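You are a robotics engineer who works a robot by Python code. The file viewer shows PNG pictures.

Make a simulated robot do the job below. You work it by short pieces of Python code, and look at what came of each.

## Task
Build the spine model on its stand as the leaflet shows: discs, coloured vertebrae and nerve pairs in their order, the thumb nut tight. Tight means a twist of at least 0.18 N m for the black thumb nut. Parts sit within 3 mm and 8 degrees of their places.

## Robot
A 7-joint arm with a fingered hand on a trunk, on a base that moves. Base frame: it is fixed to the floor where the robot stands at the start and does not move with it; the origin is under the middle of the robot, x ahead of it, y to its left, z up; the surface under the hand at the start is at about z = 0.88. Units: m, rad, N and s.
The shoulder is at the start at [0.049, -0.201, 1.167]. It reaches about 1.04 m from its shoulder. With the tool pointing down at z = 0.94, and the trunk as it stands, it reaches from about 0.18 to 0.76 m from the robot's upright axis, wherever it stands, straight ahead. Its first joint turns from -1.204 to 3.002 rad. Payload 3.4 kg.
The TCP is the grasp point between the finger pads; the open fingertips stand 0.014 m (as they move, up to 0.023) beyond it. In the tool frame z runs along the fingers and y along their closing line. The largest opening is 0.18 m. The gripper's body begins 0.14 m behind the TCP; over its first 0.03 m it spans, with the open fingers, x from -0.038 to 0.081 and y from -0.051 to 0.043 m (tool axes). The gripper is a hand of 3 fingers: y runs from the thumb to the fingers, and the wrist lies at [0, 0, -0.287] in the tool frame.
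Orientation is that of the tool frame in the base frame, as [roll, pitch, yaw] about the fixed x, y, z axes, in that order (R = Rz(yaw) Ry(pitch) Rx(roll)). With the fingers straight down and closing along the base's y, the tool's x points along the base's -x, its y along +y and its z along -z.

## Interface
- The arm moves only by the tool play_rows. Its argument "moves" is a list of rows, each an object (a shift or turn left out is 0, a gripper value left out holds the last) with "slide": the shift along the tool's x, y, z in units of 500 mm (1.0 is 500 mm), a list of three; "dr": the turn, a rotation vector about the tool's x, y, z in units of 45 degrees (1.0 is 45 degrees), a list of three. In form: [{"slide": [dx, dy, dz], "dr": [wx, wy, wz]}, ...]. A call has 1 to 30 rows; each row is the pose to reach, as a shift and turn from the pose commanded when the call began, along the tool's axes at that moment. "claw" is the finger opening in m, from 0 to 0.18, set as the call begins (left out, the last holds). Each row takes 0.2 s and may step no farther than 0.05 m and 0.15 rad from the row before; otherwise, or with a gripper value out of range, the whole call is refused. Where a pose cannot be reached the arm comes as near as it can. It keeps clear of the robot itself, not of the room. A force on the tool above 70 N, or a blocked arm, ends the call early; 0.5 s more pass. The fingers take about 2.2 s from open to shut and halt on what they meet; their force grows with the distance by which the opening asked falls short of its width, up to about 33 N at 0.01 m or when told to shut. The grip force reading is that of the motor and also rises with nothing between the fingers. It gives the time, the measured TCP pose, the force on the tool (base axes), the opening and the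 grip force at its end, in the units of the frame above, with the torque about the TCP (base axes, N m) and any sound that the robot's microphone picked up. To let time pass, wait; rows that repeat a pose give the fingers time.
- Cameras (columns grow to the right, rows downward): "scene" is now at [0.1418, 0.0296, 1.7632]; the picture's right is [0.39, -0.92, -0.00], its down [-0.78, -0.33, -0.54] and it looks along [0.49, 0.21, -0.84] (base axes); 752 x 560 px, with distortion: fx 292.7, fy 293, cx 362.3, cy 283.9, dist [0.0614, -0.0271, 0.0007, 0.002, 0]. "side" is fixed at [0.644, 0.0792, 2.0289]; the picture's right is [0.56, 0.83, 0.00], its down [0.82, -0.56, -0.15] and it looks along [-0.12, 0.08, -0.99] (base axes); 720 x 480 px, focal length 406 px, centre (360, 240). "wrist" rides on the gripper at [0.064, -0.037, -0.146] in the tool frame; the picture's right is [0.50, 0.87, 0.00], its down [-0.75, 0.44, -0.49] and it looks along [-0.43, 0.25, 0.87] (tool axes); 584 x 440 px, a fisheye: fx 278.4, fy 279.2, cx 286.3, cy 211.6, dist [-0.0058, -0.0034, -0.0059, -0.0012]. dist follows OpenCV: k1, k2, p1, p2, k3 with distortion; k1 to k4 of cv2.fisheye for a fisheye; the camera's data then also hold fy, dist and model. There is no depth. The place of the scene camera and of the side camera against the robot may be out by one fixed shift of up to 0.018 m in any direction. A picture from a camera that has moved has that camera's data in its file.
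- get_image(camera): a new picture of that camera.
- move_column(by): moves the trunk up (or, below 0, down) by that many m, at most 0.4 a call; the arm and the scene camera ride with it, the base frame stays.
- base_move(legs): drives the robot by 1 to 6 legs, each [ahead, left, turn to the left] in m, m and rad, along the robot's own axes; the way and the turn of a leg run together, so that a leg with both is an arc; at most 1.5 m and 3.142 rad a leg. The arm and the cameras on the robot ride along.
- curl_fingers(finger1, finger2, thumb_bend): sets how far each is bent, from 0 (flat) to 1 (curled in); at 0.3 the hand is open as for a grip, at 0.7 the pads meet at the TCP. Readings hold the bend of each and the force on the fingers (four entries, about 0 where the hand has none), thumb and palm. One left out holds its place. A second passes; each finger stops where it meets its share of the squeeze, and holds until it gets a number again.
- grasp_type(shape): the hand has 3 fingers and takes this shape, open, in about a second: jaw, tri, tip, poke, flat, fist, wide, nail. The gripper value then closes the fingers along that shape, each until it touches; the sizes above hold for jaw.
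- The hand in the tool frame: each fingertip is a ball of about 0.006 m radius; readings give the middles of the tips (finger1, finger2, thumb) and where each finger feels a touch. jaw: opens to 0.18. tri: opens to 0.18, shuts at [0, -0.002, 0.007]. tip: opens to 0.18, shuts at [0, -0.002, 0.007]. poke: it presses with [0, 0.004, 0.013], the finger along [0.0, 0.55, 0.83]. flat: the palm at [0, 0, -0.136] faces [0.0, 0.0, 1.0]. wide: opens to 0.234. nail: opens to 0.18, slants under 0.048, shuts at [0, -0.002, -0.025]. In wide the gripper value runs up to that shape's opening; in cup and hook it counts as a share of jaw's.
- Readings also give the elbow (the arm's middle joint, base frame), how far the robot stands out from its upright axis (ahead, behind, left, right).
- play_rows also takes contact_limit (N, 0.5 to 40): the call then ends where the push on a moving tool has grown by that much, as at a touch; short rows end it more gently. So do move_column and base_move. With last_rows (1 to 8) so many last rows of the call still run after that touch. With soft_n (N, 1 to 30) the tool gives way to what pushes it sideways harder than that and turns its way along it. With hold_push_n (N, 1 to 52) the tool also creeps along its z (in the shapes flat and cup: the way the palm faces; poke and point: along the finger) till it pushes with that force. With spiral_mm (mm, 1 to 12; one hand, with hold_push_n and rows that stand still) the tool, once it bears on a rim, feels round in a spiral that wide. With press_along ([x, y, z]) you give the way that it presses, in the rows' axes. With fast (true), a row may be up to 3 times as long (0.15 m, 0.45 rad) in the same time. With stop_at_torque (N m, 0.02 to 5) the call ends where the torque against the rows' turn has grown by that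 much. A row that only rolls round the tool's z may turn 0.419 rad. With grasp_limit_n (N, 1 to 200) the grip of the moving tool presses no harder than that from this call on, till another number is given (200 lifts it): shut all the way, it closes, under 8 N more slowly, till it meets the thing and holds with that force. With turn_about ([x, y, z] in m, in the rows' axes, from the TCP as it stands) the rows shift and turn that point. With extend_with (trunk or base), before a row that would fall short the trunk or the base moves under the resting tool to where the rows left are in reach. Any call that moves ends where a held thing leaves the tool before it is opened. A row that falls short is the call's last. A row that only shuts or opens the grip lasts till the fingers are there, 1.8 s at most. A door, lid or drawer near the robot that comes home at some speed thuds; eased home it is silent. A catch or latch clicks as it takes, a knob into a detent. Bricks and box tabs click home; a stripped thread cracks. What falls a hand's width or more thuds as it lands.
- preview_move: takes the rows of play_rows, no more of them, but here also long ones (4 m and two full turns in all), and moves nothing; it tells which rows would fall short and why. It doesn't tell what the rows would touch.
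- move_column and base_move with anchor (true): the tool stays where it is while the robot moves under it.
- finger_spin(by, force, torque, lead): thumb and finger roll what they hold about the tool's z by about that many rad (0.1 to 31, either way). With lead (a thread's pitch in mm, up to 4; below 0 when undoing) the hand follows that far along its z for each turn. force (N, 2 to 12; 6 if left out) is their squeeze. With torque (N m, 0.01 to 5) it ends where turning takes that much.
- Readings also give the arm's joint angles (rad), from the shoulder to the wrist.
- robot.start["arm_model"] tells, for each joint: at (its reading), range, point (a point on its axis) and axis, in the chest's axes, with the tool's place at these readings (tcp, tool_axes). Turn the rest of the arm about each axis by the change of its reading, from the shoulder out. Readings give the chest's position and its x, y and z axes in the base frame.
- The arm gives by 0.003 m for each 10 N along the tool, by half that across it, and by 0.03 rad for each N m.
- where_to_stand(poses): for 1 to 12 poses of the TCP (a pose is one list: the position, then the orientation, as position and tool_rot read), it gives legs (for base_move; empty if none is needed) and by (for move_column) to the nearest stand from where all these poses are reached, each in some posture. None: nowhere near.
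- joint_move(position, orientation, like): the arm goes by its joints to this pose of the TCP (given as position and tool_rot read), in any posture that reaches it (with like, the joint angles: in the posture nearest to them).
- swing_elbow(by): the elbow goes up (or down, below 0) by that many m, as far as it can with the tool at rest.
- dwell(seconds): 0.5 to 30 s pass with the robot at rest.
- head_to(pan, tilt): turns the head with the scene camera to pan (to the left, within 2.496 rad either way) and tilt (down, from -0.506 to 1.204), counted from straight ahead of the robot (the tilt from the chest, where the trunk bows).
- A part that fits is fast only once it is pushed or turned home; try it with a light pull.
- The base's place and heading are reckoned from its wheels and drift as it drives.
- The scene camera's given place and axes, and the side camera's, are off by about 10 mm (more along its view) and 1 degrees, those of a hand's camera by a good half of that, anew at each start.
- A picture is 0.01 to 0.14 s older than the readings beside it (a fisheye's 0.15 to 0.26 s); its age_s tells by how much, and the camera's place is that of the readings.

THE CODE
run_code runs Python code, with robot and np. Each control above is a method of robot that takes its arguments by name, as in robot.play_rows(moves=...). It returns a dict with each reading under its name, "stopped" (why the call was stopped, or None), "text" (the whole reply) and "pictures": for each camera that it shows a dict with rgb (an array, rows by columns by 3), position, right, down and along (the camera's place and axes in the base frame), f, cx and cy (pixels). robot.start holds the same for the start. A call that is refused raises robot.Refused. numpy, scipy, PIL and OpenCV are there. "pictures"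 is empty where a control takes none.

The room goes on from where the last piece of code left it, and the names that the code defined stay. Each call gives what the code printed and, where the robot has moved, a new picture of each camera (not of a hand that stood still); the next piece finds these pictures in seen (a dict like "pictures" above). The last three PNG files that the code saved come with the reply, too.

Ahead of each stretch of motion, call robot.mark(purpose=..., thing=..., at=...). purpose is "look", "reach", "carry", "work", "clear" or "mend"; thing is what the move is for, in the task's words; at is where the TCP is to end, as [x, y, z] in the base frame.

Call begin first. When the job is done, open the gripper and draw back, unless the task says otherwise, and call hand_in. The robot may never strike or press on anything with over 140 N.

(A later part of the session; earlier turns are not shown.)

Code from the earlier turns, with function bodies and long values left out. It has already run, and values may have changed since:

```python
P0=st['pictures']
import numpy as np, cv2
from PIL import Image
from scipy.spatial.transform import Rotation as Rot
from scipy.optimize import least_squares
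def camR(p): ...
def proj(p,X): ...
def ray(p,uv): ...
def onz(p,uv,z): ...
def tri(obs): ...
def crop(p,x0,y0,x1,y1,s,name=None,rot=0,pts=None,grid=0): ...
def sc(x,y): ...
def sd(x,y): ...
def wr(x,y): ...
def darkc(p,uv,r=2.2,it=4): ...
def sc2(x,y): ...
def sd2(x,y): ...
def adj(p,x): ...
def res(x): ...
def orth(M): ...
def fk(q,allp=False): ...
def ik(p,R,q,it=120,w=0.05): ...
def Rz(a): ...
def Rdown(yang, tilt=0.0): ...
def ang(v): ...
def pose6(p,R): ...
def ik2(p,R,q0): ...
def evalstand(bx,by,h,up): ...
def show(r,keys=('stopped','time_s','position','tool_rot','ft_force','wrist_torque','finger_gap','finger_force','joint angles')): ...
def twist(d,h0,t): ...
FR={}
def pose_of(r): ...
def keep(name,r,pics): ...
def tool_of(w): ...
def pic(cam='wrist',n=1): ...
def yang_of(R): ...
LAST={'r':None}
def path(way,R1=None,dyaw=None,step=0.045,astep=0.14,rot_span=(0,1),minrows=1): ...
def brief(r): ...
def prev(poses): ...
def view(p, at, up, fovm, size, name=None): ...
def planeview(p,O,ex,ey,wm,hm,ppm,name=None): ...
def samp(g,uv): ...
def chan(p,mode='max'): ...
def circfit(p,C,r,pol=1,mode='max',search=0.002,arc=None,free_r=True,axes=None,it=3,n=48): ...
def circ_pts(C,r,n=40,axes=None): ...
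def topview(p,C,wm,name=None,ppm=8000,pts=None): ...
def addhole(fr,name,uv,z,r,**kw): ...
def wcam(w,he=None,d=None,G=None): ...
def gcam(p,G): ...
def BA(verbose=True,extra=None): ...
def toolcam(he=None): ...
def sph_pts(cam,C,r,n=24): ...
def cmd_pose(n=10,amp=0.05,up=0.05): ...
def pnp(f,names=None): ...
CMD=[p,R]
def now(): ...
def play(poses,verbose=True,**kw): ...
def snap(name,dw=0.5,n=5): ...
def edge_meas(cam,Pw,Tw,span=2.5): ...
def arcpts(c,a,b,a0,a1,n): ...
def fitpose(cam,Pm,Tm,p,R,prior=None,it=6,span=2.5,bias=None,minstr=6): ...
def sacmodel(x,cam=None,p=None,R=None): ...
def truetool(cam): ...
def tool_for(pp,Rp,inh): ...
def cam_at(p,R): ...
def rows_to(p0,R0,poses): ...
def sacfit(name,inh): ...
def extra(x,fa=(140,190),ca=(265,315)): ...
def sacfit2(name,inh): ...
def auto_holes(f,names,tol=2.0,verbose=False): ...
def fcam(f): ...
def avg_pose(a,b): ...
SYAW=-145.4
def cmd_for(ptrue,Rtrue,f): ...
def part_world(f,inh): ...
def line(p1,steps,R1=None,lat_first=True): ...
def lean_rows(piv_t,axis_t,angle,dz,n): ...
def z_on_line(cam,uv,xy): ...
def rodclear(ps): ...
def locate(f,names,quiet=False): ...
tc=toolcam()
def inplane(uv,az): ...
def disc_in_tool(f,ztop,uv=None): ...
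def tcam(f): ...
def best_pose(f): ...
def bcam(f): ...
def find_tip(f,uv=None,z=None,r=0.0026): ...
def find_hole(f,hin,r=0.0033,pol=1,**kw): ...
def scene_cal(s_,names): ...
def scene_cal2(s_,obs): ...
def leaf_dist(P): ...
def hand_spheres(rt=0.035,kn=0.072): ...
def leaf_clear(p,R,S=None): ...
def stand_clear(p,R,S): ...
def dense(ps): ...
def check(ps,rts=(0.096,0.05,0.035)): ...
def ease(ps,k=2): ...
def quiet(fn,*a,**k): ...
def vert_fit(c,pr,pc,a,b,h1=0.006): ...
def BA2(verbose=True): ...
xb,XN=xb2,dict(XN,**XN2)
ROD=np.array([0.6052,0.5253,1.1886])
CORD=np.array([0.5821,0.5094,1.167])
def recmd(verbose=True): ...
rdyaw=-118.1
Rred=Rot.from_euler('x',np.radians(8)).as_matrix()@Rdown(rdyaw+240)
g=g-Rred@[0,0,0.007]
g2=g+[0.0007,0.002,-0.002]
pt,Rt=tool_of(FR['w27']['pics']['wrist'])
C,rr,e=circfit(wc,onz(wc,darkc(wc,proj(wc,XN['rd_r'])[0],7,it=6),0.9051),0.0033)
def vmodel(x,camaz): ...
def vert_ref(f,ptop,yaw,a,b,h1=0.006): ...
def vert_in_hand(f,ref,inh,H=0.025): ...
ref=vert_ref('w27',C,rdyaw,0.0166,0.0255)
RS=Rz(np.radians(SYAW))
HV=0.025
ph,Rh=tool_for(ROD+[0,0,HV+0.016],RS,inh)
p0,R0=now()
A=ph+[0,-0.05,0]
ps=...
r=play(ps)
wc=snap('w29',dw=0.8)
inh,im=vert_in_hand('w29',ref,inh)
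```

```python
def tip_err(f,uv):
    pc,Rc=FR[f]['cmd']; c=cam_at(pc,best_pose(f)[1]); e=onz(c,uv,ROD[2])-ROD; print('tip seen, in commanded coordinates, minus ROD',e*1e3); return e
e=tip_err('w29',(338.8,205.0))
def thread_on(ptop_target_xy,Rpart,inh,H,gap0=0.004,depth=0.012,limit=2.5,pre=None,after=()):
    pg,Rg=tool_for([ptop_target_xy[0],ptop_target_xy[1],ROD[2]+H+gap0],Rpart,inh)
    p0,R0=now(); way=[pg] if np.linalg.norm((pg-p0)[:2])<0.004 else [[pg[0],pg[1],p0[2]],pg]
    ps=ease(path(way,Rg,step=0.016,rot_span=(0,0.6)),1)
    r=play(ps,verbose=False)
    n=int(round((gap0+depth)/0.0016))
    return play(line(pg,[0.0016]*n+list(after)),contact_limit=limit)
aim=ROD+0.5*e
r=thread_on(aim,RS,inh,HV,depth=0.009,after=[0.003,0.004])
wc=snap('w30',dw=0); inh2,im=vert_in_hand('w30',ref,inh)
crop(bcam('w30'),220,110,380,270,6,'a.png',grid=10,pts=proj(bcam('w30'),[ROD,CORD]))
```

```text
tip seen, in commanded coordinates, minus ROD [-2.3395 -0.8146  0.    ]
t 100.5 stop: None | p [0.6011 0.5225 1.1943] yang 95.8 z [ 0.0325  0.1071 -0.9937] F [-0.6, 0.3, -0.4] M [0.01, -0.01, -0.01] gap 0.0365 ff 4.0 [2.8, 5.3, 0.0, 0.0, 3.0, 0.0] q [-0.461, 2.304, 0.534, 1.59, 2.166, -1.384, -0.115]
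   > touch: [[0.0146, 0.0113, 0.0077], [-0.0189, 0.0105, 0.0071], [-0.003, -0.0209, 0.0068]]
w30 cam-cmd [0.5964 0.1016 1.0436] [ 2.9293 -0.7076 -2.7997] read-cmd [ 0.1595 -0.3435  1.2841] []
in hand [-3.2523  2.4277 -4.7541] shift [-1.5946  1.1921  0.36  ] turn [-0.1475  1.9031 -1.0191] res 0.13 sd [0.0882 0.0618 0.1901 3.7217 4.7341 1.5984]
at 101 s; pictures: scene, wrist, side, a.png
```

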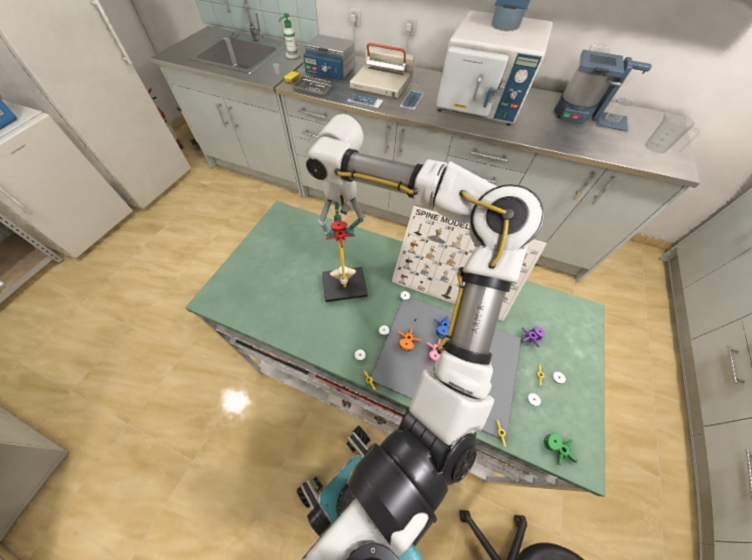

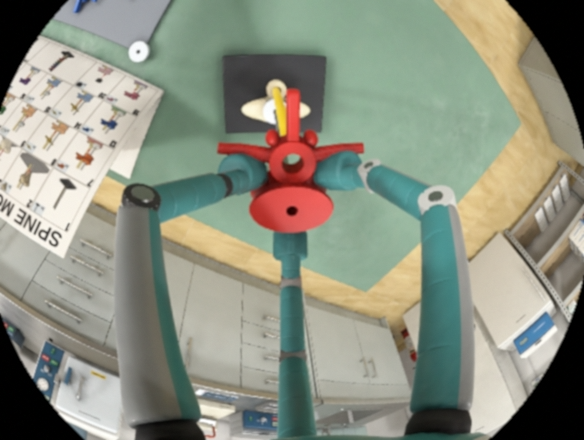

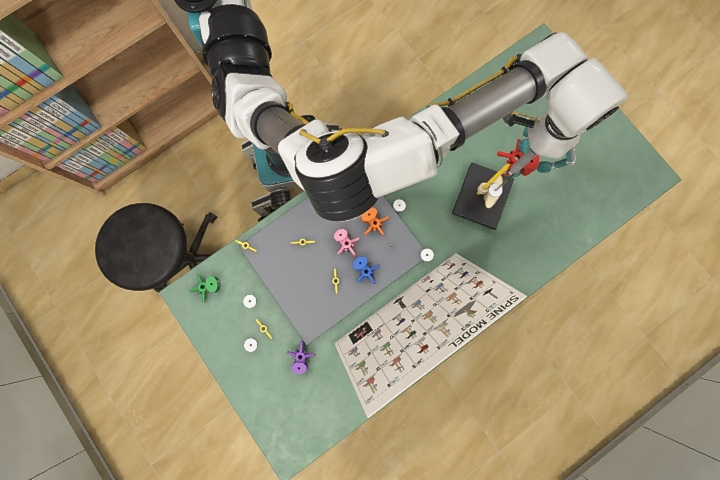

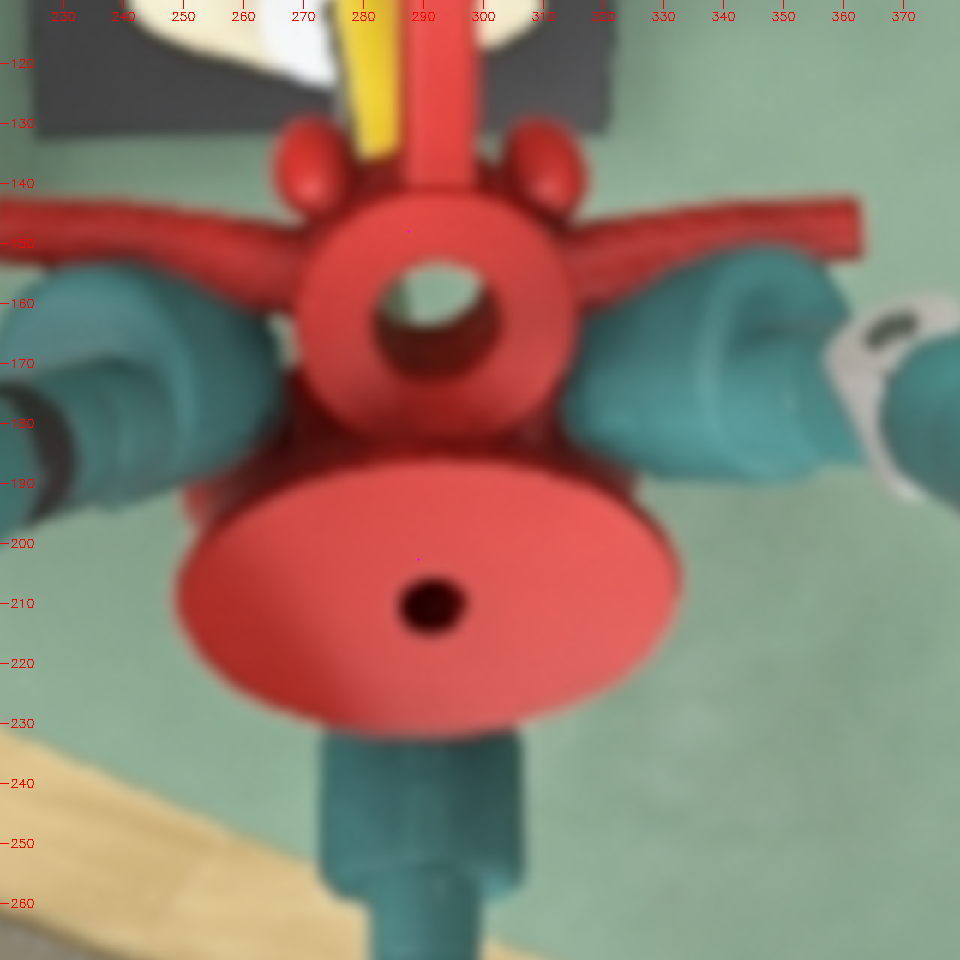

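```python
r=play(line(CMD[0],[0.004,0.004]+[0.0025]*6+[0.004]*2),contact_limit=3)
wc=snap('w31',dw=0)
crop(bcam('w31'),220,110,380,270,6,'a.png',grid=10,pts=proj(bcam('w31'),[ROD,CORD]))
```

```text
t 103.0 stop: None | p [0.6002 0.5216 1.163 ] yang 95.8 z [ 0.0326  0.1061 -0.9938] F [-1.8, -1.6, 0.2] M [0.02, 0.02, 0.0] gap 0.0366 ff 4.0 [3.3, 4.8, 0.0, 0.1, 3.7, 0.0] q [-0.487, 2.281, 0.515, 1.635, 2.135, -1.326, -0.094]
   > touch: [[0.0154, 0.0116, 0.0077], [-0.0192, 0.0109, 0.0077], [-0.0023, -0.0203, 0.0068]]
w31 cam-cmd [ 0.319  -0.7213  1.2145] [ 1.8529  1.8403 -2.4022] read-cmd [-0.7405 -1.2435  0.9841] []
at 103 s; pictures: scene, wrist, side, a.png
```

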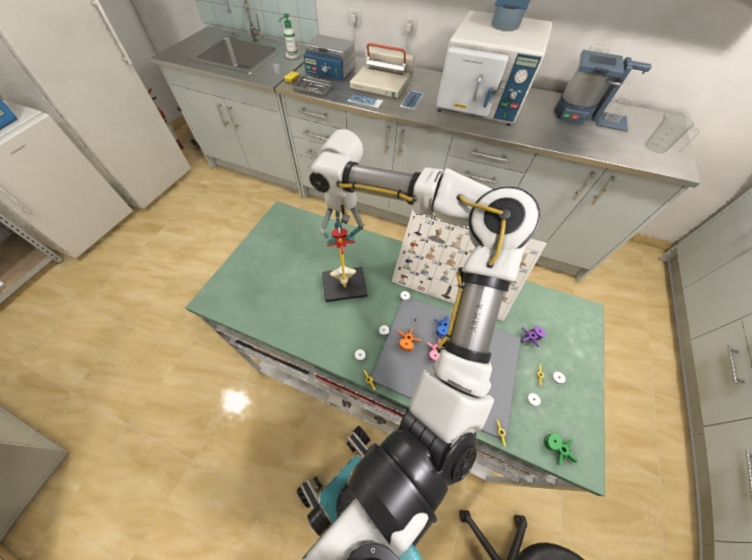

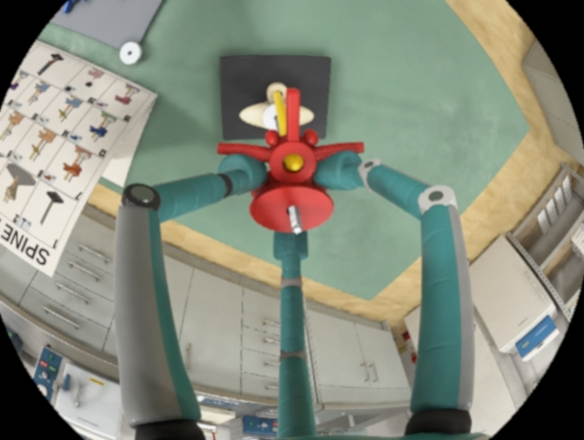

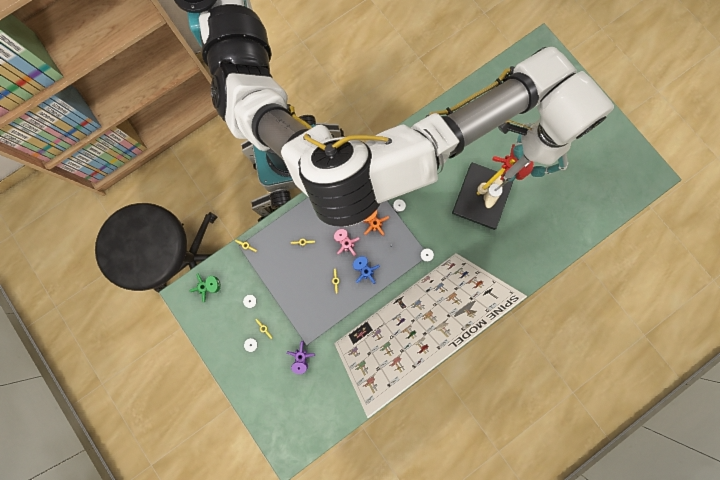

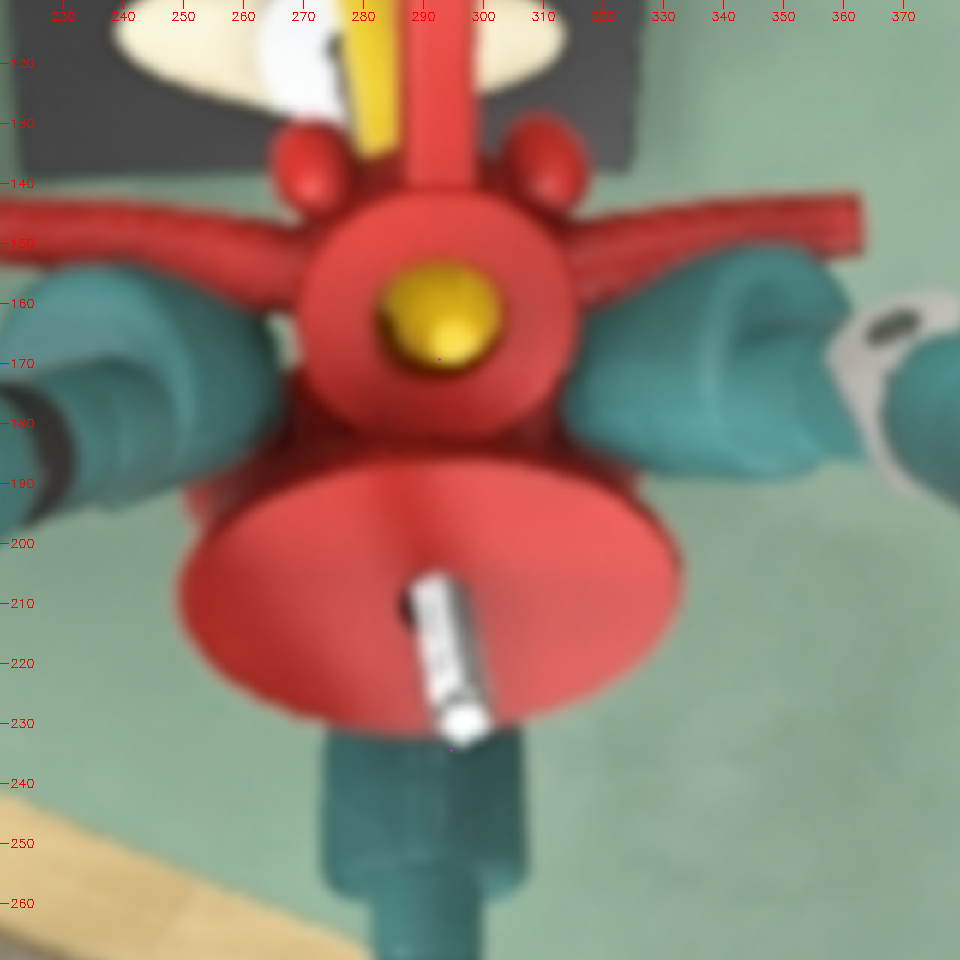

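```python
e=tip_err('w31',(296.8,230.0))
sd_=pic('side',8)
def shift_of(a,b,box,mask=None):
    x0,y0,x1,y1=box; A=a[y0:y1,x0:x1].astype(np.float32).mean(2); B=b[y0:y1,x0:x1].astype(np.float32).mean(2)
    W=np.eye(2,3,dtype=np.float32)
    try:
        cc,W=cv2.findTransformECC(A,B,W,cv2.MOTION_TRANSLATION,(3,100,1e-6),None,3); return np.round(W[:,2],2),round(cc,3)
    except Exception as ex: return None
S0=P0['side']['rgb']
for nm,box in dict(c2=(447,203,463,220),c1=(486,219,504,235),c3=(464,156,480,171),dD=(379,157,397,175),leaf=(515,288,532,304),dA=(418,246,436,264)).items(): print(nm,shift_of(S0,sd_['rgb'],box))
Image.fromarray(np.hstack([crop(S0,440,145,540,240,7),crop(sd_,440,145,540,240,7)])).save('a.png')
```

```text
tip seen, in commanded coordinates, minus ROD [-3.6121 -0.9368  0.    ]
c2 (array([-0.15,  0.18], dtype=float32), 0.958)
c1 (array([-0.58,  0.28], dtype=float32), 0.91)
c3 (array([ 0.02, -0.02], dtype=float32), 0.999)
dD None
leaf (array([0.02, 0.02], dtype=float32), 0.999)
dA (array([-0.04,  0.14], dtype=float32), 0.993)
at 103 s; pictures: a.png
```

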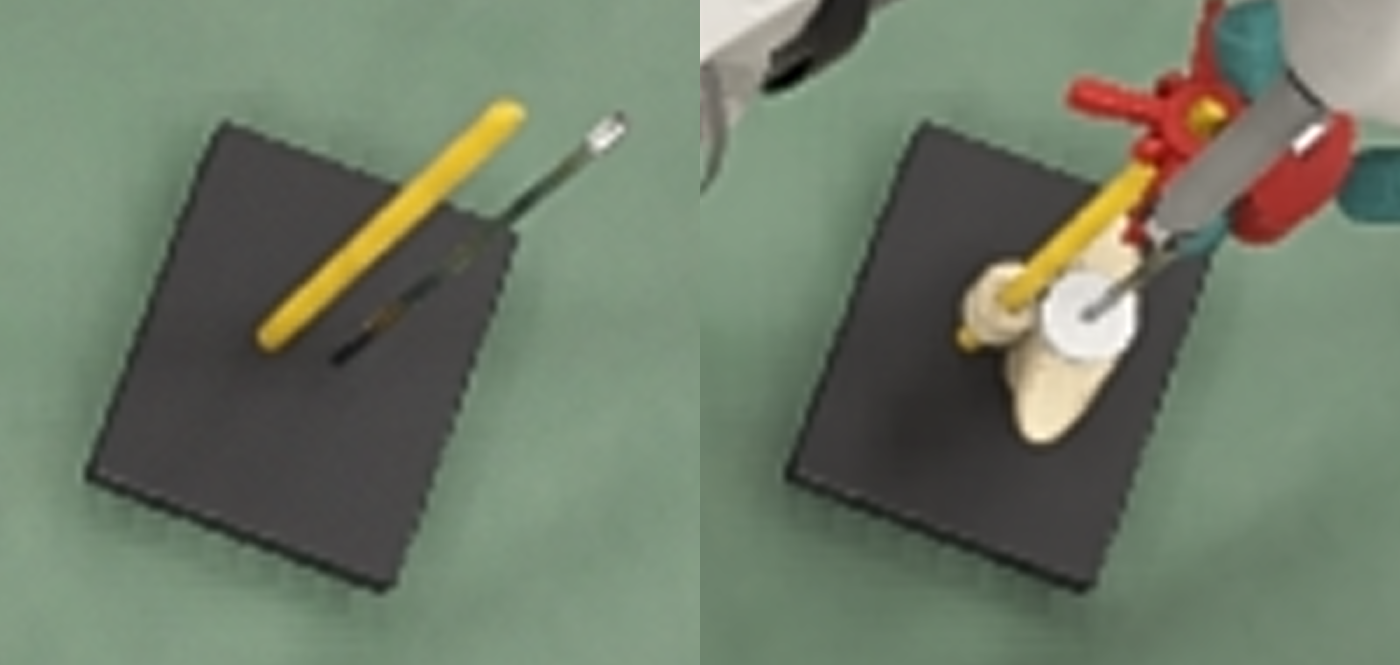

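```python
tg=CMD[0]+[-0.0013,-0.0009,0]
r=play(line(tg,[0.006,0.014,0.018,0.018,0.016,0.008]))
D=CMD[0][2]-1.0585; print(D)
if np.linalg.norm(r['ft_force'])<4:
    r=play(line(tg,[D/5]*5),contact_limit=3)
wc=snap('w32',dw=0)
```

```text
t 104.6 stop: None | p [0.5993 0.5212 1.0819] yang 95.7 z [ 0.0337  0.1071 -0.9937] F [-0.9, 0.0, -0.4] M [0.02, -0.02, -0.02] gap 0.0376 ff 4.3 [2.6, 5.3, 0.1, 0.0, 2.9, 0.1] q [-0.562, 2.236, 0.461, 1.74, 2.039, -1.173, -0.033]
   > touch: [[0.0136, 0.0117, 0.0066], [-0.0203, 0.0103, 0.0057], [-0.0034, -0.0204, 0.0068]]
0.023515940599427188
t 106.1 stop: None | p [0.5993 0.5219 1.0597] yang 95.9 z [ 0.0335  0.1072 -0.9937] F [0.6, 0.8, 0.0] M [-0.01, 0.0, -0.03] gap 0.0384 ff 4.0 [2.7, 5.2, 0.0, 0.0, 2.6, 0.0] q [-0.592, 2.229, 0.449, 1.759, 2.011, -1.129, -0.017]
   > touch: [[0.0151, 0.0125, 0.0065], [-0.0193, 0.0111, 0.0063], [-0.0026, -0.0202, 0.0072]]
w32 cam-cmd [ 1.1572 -0.3794  0.3645] [ 1.6583 -0.3967 -2.8712] read-cmd [-0.3405 -0.0435  1.2   ] []
at 106 s; pictures: scene, wrist, side
```

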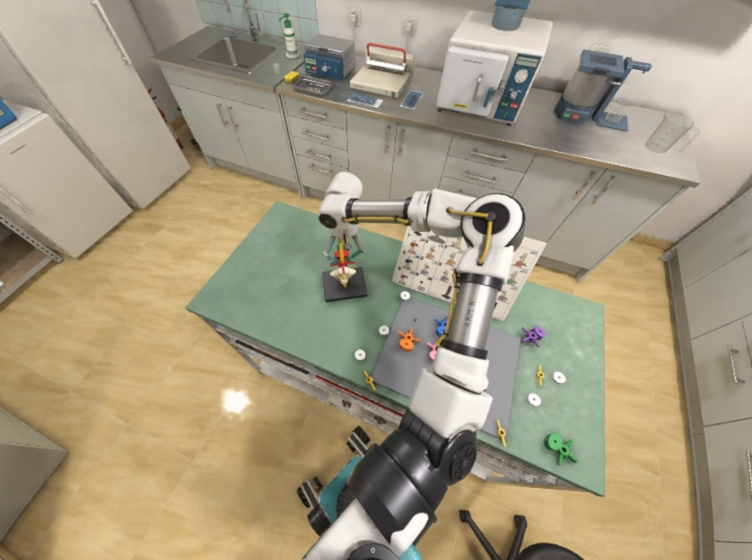

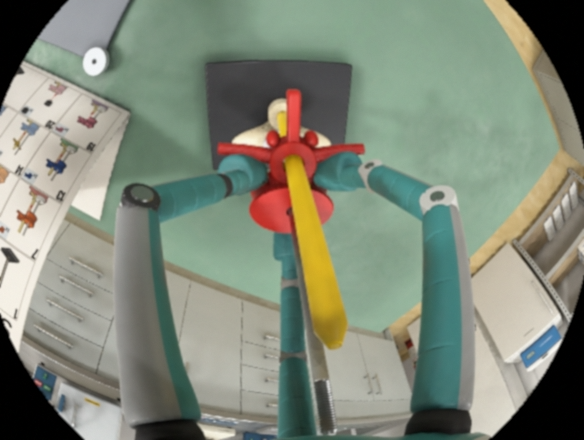

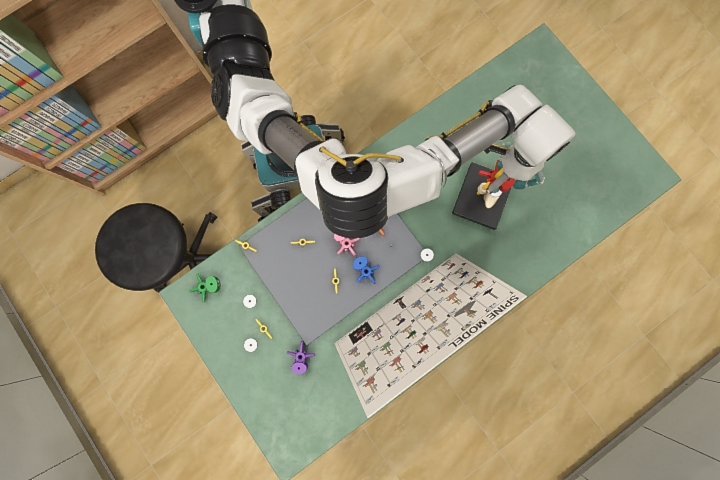

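```python
c4=fcam('w4'); e1=onz(c4,(194.5,243.5),0.895); e2=onz(c4,(224.5,278),0.895); print(e1,e2,ang(e2-e1),np.linalg.norm(e2-e1))
robot.mark(purpose='clear',thing='red vertebra',at=[CMD[0][0],CMD[0][1],1.21])
r=play([now()],claw=0.06)
wc=snap('w33',dw=0)
crop(wc,200,60,380,220,6,'a.png',grid=10)
```

```text
[0.5333 0.0553 0.895 ] [0.5909 0.0225 0.895 ] -29.70053262509346 0.06625120551055898
t 107.3 stop: None | p [0.5991 0.5217 1.0598] yang 95.7 z [ 0.0337  0.1071 -0.9937] F [0.0, -1.0, 0.3] M [0.05, 0.01, -0.02] gap 0.0601 ff 0.1 [0.1, 0.0, 0.0, 0.0, 0.0, 0.1] q [-0.592, 2.229, 0.449, 1.759, 2.011, -1.129, -0.017]
   > mean force: [0.19, 0.47, -0.09]
w33 cam-cmd [ 0.9218 -0.6431  0.4631] [ 2.0296 -0.0421 -3.1067] read-cmd [-0.5405 -0.2435  1.3   ] ['mean force: [0.19, 0.47, -0.09]']
at 107 s; pictures: scene, wrist, side, a.png
```

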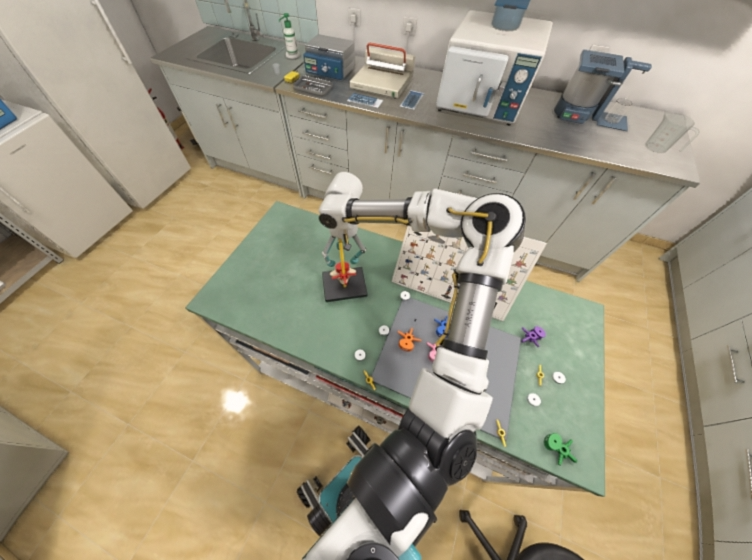

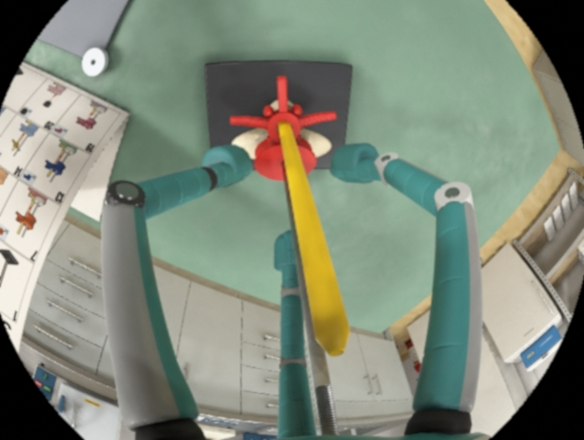

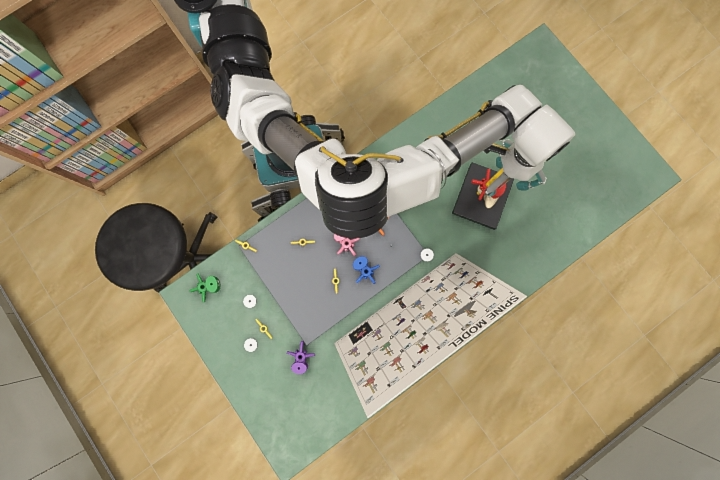

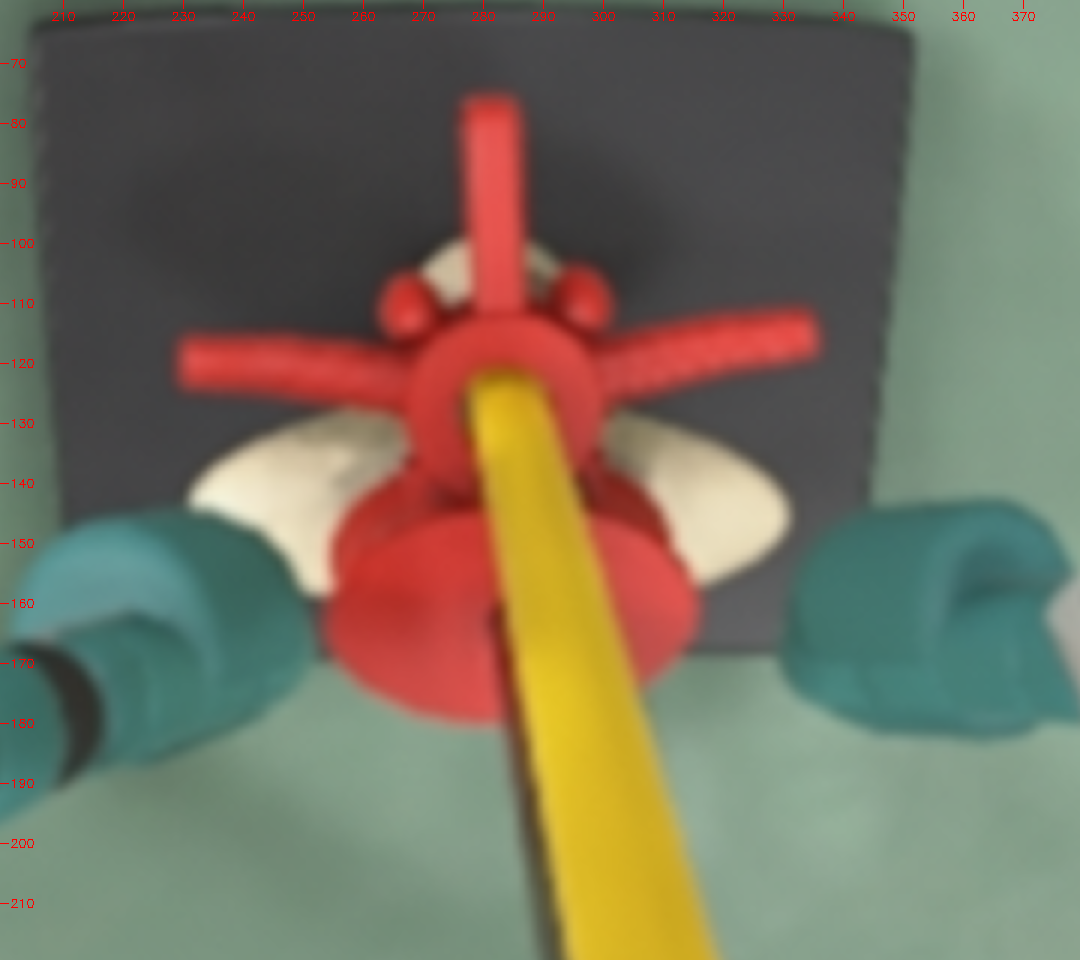

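```python
print(z_on_line(wc,(285,162.5),ROD))
def leave_to(hv,R1,via=(),dyaw=None,ztop=1.215):
    p0,R0=now()
    up=[(np.array([p0[0],p0[1],z]),R0) for z in (p0[2]+0.015+(1.185-p0[2]-0.015)*np.linspace(0,1,1+int(np.ceil((1.185-p0[2]-0.015)/0.04))) if p0[2]<1.165 else [])]
    keepc=now()
    if up: CMD[0]=up[-1][0]
    u=np.array(hv[:2])-p0[:2]; u/=np.linalg.norm(u)
    ps=up+path([[p0[0],p0[1],ztop+0.012],[p0[0]+u[0]*0.13,p0[1]+u[1]*0.13,ztop+0.012]]+list(via)+[hv],R1,dyaw=dyaw,rot_span=(0.12,0.92),step=0.047)
    CMD[0],CMD[1]=keepc; return ease(ps)
nA=XN['nA'].copy(); hv=np.array([nA[0],nA[1],0.945])
ps=leave_to(hv,Rdown(60.3),via=[[nA[0],nA[1]+0.03,1.02]]); print(len(ps),prev(ps)); check(ps,(0.036,0.028))
print([stand_clear(p,R,hand_spheres(0.028,0.065)) for p,R in dense(ps)[:20]])
```

```text
(np.float64(0.9910483647431976), array([-0.7817,  0.7863]))
21 every row is in reach
fingertips at the last pose, as now bent (base frame): [[0.544, 0.067, 0.938], [0.598, 0.037, 0.938], [0.544, 0.005, 0.938]]
 r 0.036 stand 0.01 leaf 0.1005
 r 0.028 stand 0.01 leaf 0.1074
[0.003, 0.01, 0.012, 0.012, 0.012, 0.012, 0.012, 0.012, 0.012, 0.016, 0.019, 0.032, 0.047, 0.065, 0.077, 0.093, 0.109, 0.126, 0.142, 0.157]
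at 107 s; pictures: scene, wrist, side
```

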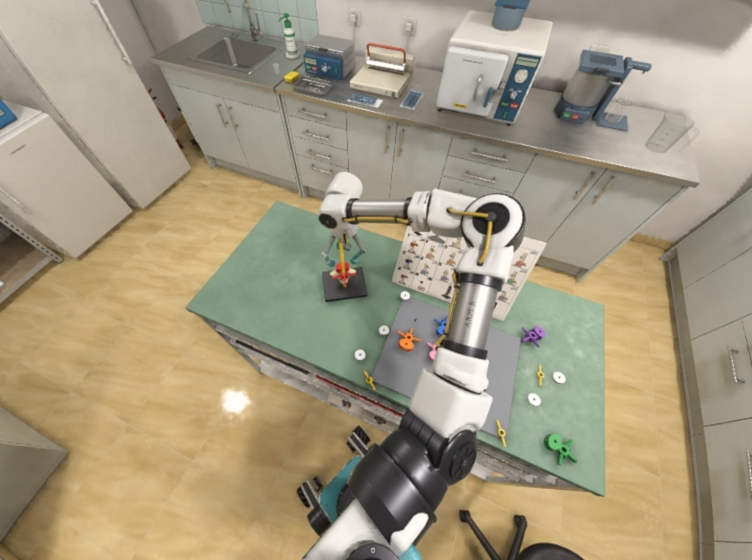

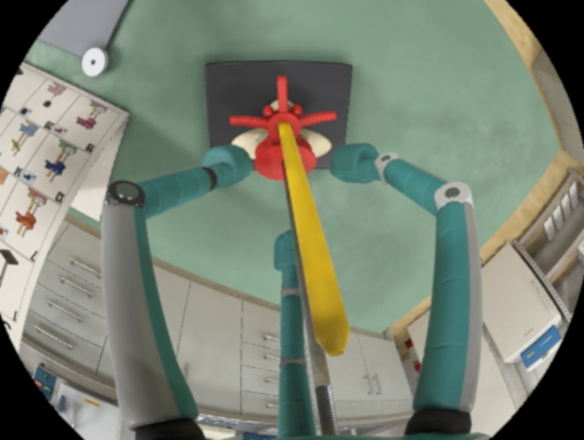

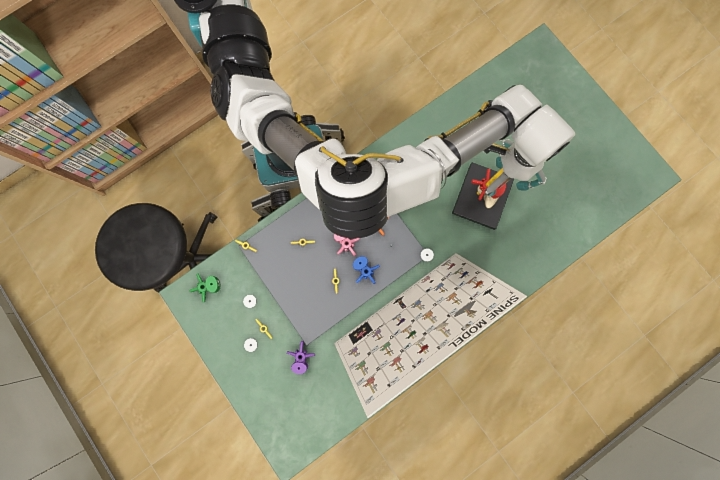

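```python
robot.mark(purpose='reach',thing='nerve pair',at=[nA[0],nA[1],0.899])
r=play(ps,claw=0.044)
wc=snap('w34')
crop(wc,220,110,370,260,7,'a.png',grid=10,pts=proj(wc,[nA]))
```

```text
t 112.6 stop: None | p [0.563  0.0378 0.944 ] yang 60.4 z [-0.0023  0.002  -1.    ] F [0.5, 0.1, 0.4] M [-0.01, -0.01, -0.02] gap 0.0435 ff 0.1 [0.0, 0.1, 0.0, 0.0, 0.0, 0.0] q [0.911, 2.414, -1.457, 2.405, 1.656, -0.962, 0.126]
w34 cam-cmd [1.4899 0.1136 0.1568] [-0.2676  1.9302  1.0604] read-cmd [ 0.7892  1.2191 -0.9   ] ['mean force: [-0.13, -0.27, -0.01]']
at 113 s; pictures: scene, wrist, side, a.png
```

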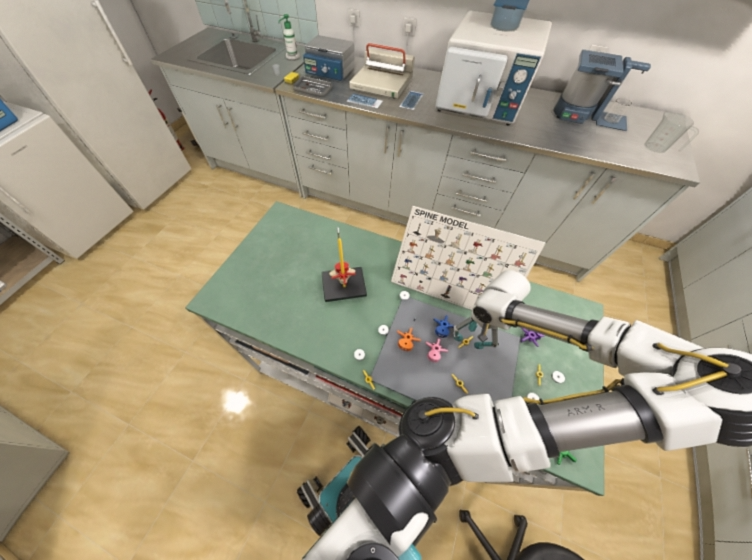

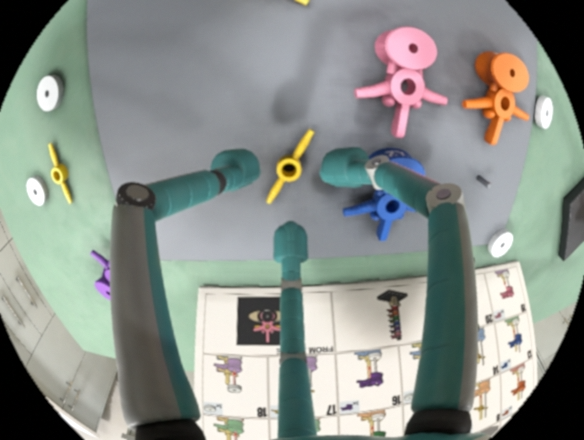

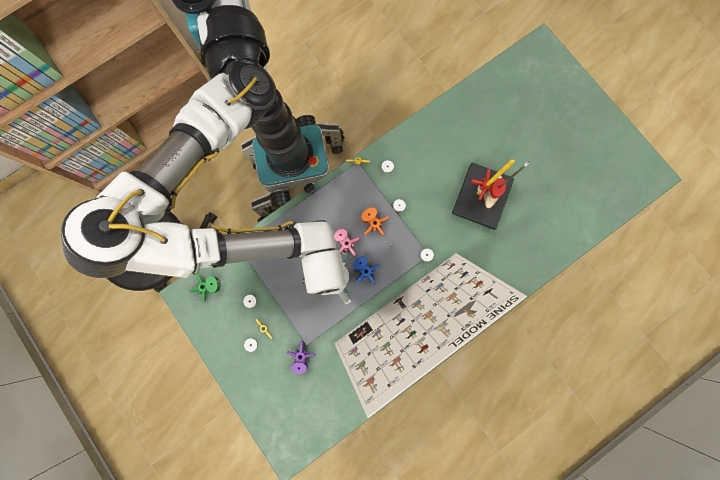

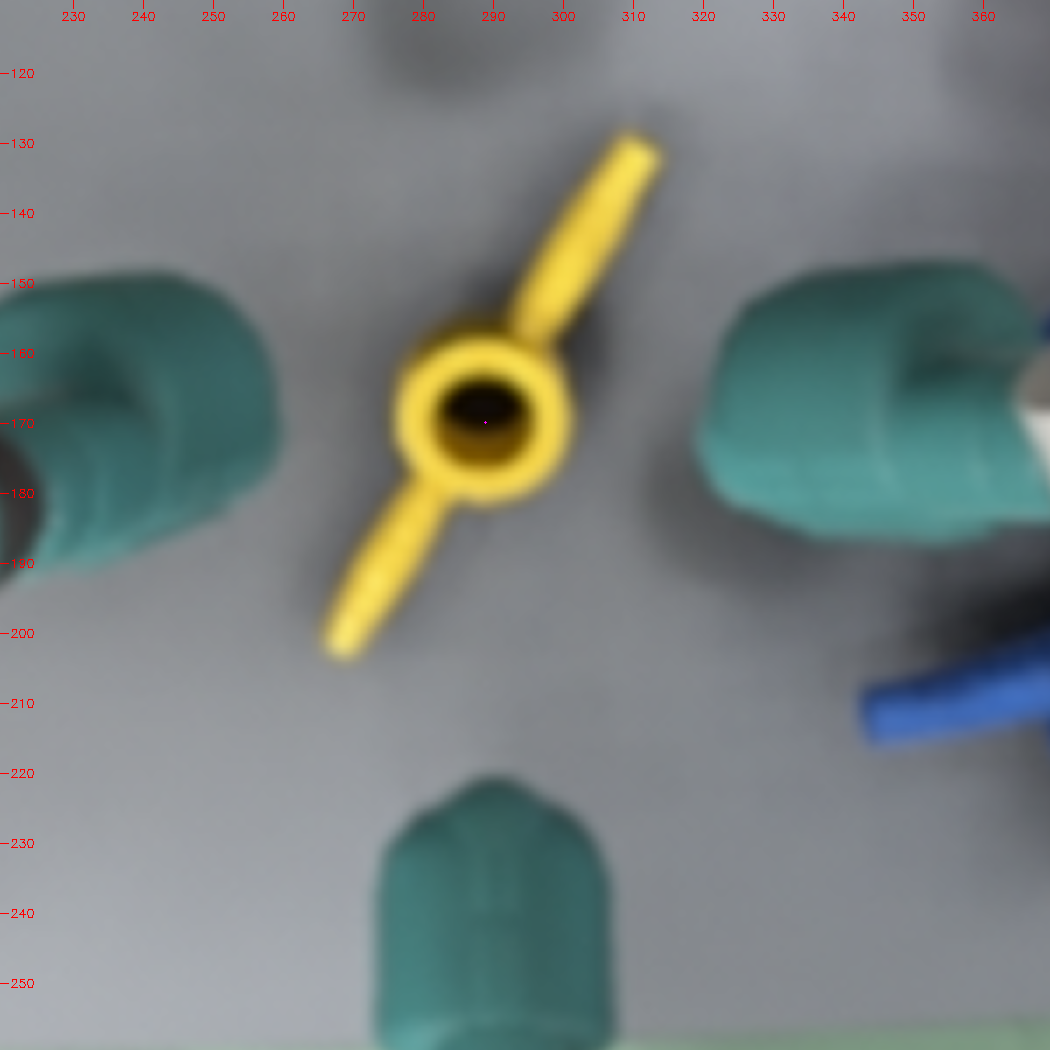

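```python
def arm_dir(c,C,z,a0,r0=0.014,r1=0.031):
    """heading of the arms from the yellow ridge"""
    g=chan(c,'yel'); pts=[]
    for it in range(2):
        u=np.array([np.cos(np.radians(a0)),np.sin(np.radians(a0)),0]); v=np.array([-u[1],u[0],0]); pts=[]
        for t in np.r_[np.linspace(-r1,-r0,8),np.linspace(r0,r1,8)]:
            s=np.linspace(-0.007,0.007,57); Pp=np.array([C[0],C[1],z])+t*u+s[:,None]*v; y=samp(g,proj(c,Pp))
            w_=np.clip(y-0.5*(y.max()+np.median(np.r_[y[:6],y[-6:]])),0,None)
            if y.max()>60 and w_[0]==0 and w_[-1]==0: pts.append((t,(w_*s).sum()/w_.sum()))
        pts=np.array(pts); k,b=np.polyfit(pts[:,0],pts[:,1],1); a0+=np.degrees(np.arctan(k))
    return a0,b,len(pts)
def nerve_at(f,C,a0,H=0.010):
    c=wcam(FR[f]['pics']['wrist']); pt,Rt=tool_of(FR[f]['pics']['wrist'])
    Ch,rh,e=circfit(c,C,0.0058,search=0.003); a,b,n=arm_dir(c,Ch,C[2]-H/2,a0)
    print('nerve',Ch,'r %.2f e %.2f'%(rh*1e3,e),'arms %.1f off %.2f n %d'%(a,b*1e3,n),'rel',(Ch-pt)*1e3,'arms-tool x %.1f'%((a-yang_of(Rt)-90+90)%180-90)); return Ch,a,Ch-pt,(a-yang_of(Rt)-90+90)%180-90
Cn,an,rel,da=nerve_at('w34',nA,-29.7)
Co,ro,e=circfit(wc,Cn,0.0097,pol=-1,mode='yel',arc=[(10,110),(190,290)]); print(Co,ro)
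tg=CMD[0]+[rel[0],rel[1],0]; Rn=Rdown(yang_of(CMD[1])+da)
r=play(line(tg,[0.008,0.014,0.012,0.005],Rn),claw=0.036,verbose=False)
r=play(line(tg,[0.0012]*8),contact_limit=2); print(r['fingertips'])
wc=snap('w35',dw=0); Cn,an,rel,da=nerve_at('w35',Cn,an)
crop(wc,220,120,370,270,6,'a.png',grid=10)
```

```text
nerve [0.5623 0.0362 0.897 ] r 5.31 e 0.06 arms -29.3 off -0.11 n 16 rel [ -1.4086  -0.3525 -48.11  ] arms-tool x 0.3
[0.5618 0.0361 0.897 ] 0.009505528667288097
t 116.0 stop: stopped in row 6: the force on the tool changed by as much as was asked; the commanded pose now lies on the row's line, as far along as the tool got | p [0.5613 0.0363 0.9026] yang 60.4 z [-0.0023  0.002  -1.    ] F [-0.6, -0.1, 0.3] M [0.0, -0.01, 0.0] gap 0.0358 ff 0.0 [0.0, 0.4, 0.0, 0.0, 0.1, 0.1] q [0.892, 2.349, -1.574, 2.395, 1.525, -0.864, 0.195]
   > touch: [-, [-0.021, 0.0111, 0.0154], -]
   > stopped in row 6: the force on the tool changed by as much as was asked; the commanded pose now lies on the row's line, as far along as the tool got
   cmd now [0.5603 0.036  0.9021] moved by [-0.469  -0.1274  5.7246] [-0.163   0.1926  0.2448] fit 0.92
[[0.0214, 0.0127, 0.0069], [-0.0211, 0.0119, 0.0071], [-0.0001, -0.0247, 0.0079]]
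w35 cam-cmd [1.5815 1.3715 1.741 ] [ 1.0698  1.6312 -1.6414] read-cmd [0.9669 0.299  0.4754] []
nerve [0.5633 0.0378 0.897 ] r 5.48 e 0.07 arms -29.2 off -0.12 n 16 rel [ 1.4021  0.4617 -6.8188] arms-tool x 0.3
at 116 s; pictures: scene, wrist, side, a.png
```

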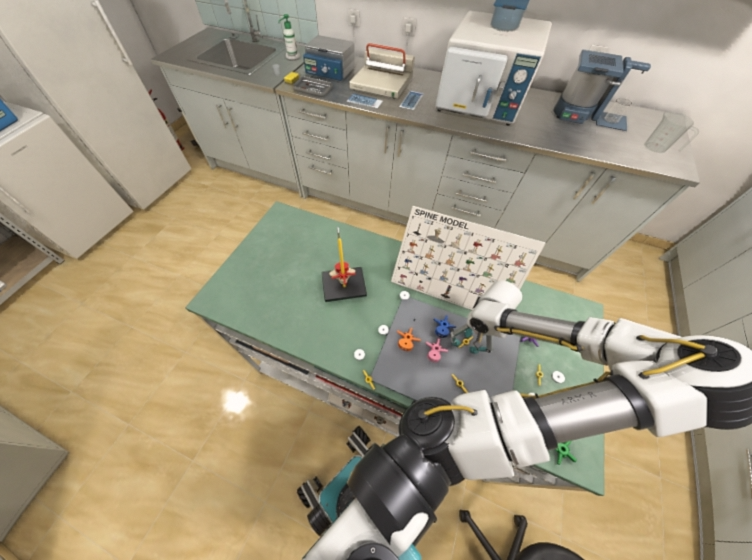

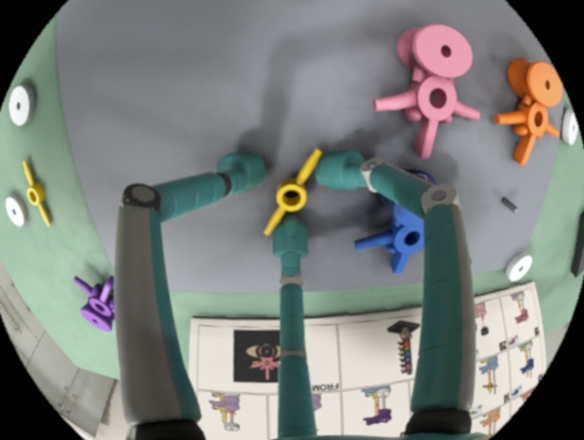

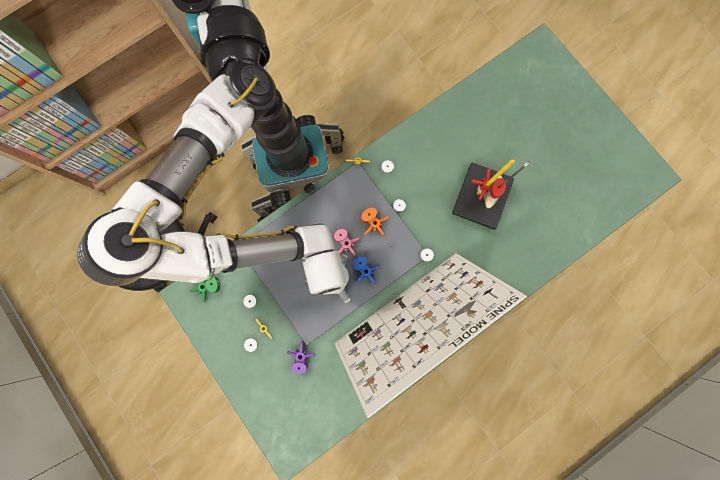

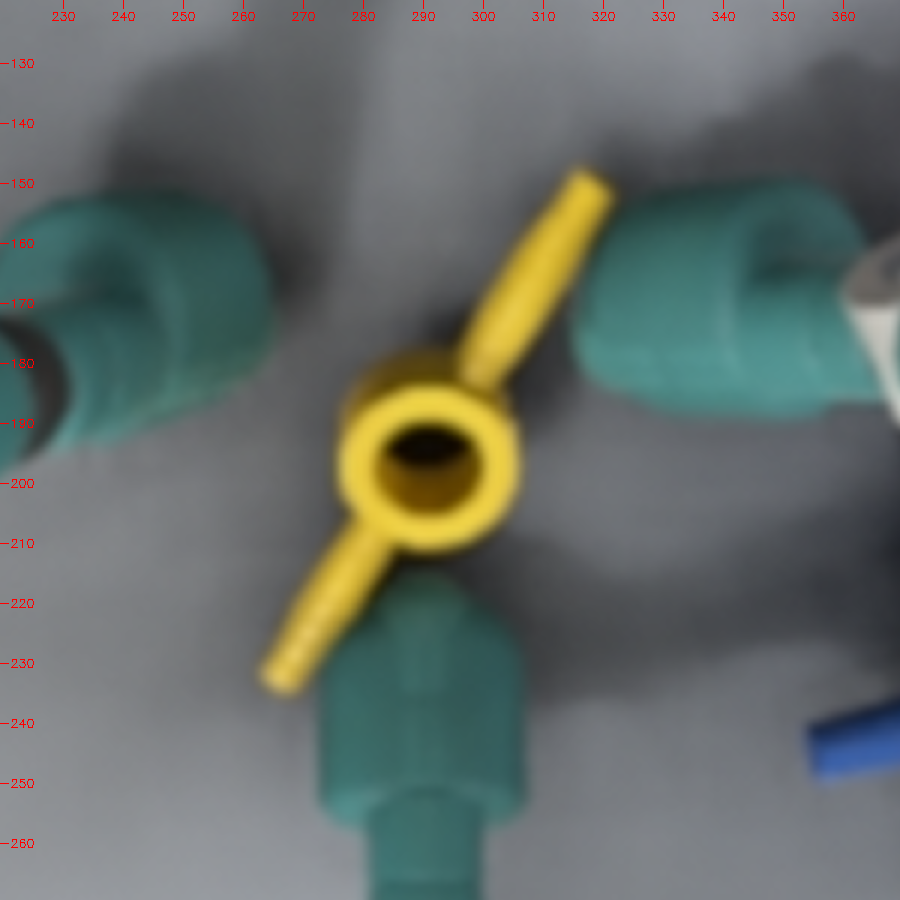

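```python
r=play([(CMD[0]+[0.0007,0.0002,0],CMD[1])],claw=0.0,grasp_limit_n=4); print(r['fingertips'])
wc=snap('w36',dw=0); Cn,an,rel,da=nerve_at('w36',Cn,an)
crop(wc,220,120,370,270,6,'a.png',grid=10)
```

```text
t 116.9 stop: None | p [0.5604 0.0353 0.9022] yang 60.4 z [-0.0034  0.0001 -1.    ] F [1.5, -0.4, 0.3] M [-0.01, -0.01, -0.01] gap 0.0175 ff 0.0 [0.4, 0.5, 0.0, 0.1, 1.3, 0.0] q [0.892, 2.349, -1.573, 2.391, 1.529, -0.866, 0.19]
   > touch: [[0.0153, 0.0036, 0.0088], [-0.0146, 0.0031, 0.01], [-0.0007, -0.0095, 0.0094]]
[[0.0152, 0.0097, 0.0061], [-0.0146, 0.0084, 0.0069], [0.0008, -0.0143, 0.0081]]
w36 cam-cmd [ 1.1196 -0.3359  0.9107] [ 0.9255  0.6879 -1.4541] read-cmd [-0.6331 -0.901   0.0754] []
nerve [0.5616 0.0362 0.897 ] r 5.49 e 0.05 arms -31.1 off -0.49 n 16 rel [-0.5428  0.3665 -5.9886] arms-tool x -1.6
at 117 s; pictures: scene, wrist, side, a.png
```

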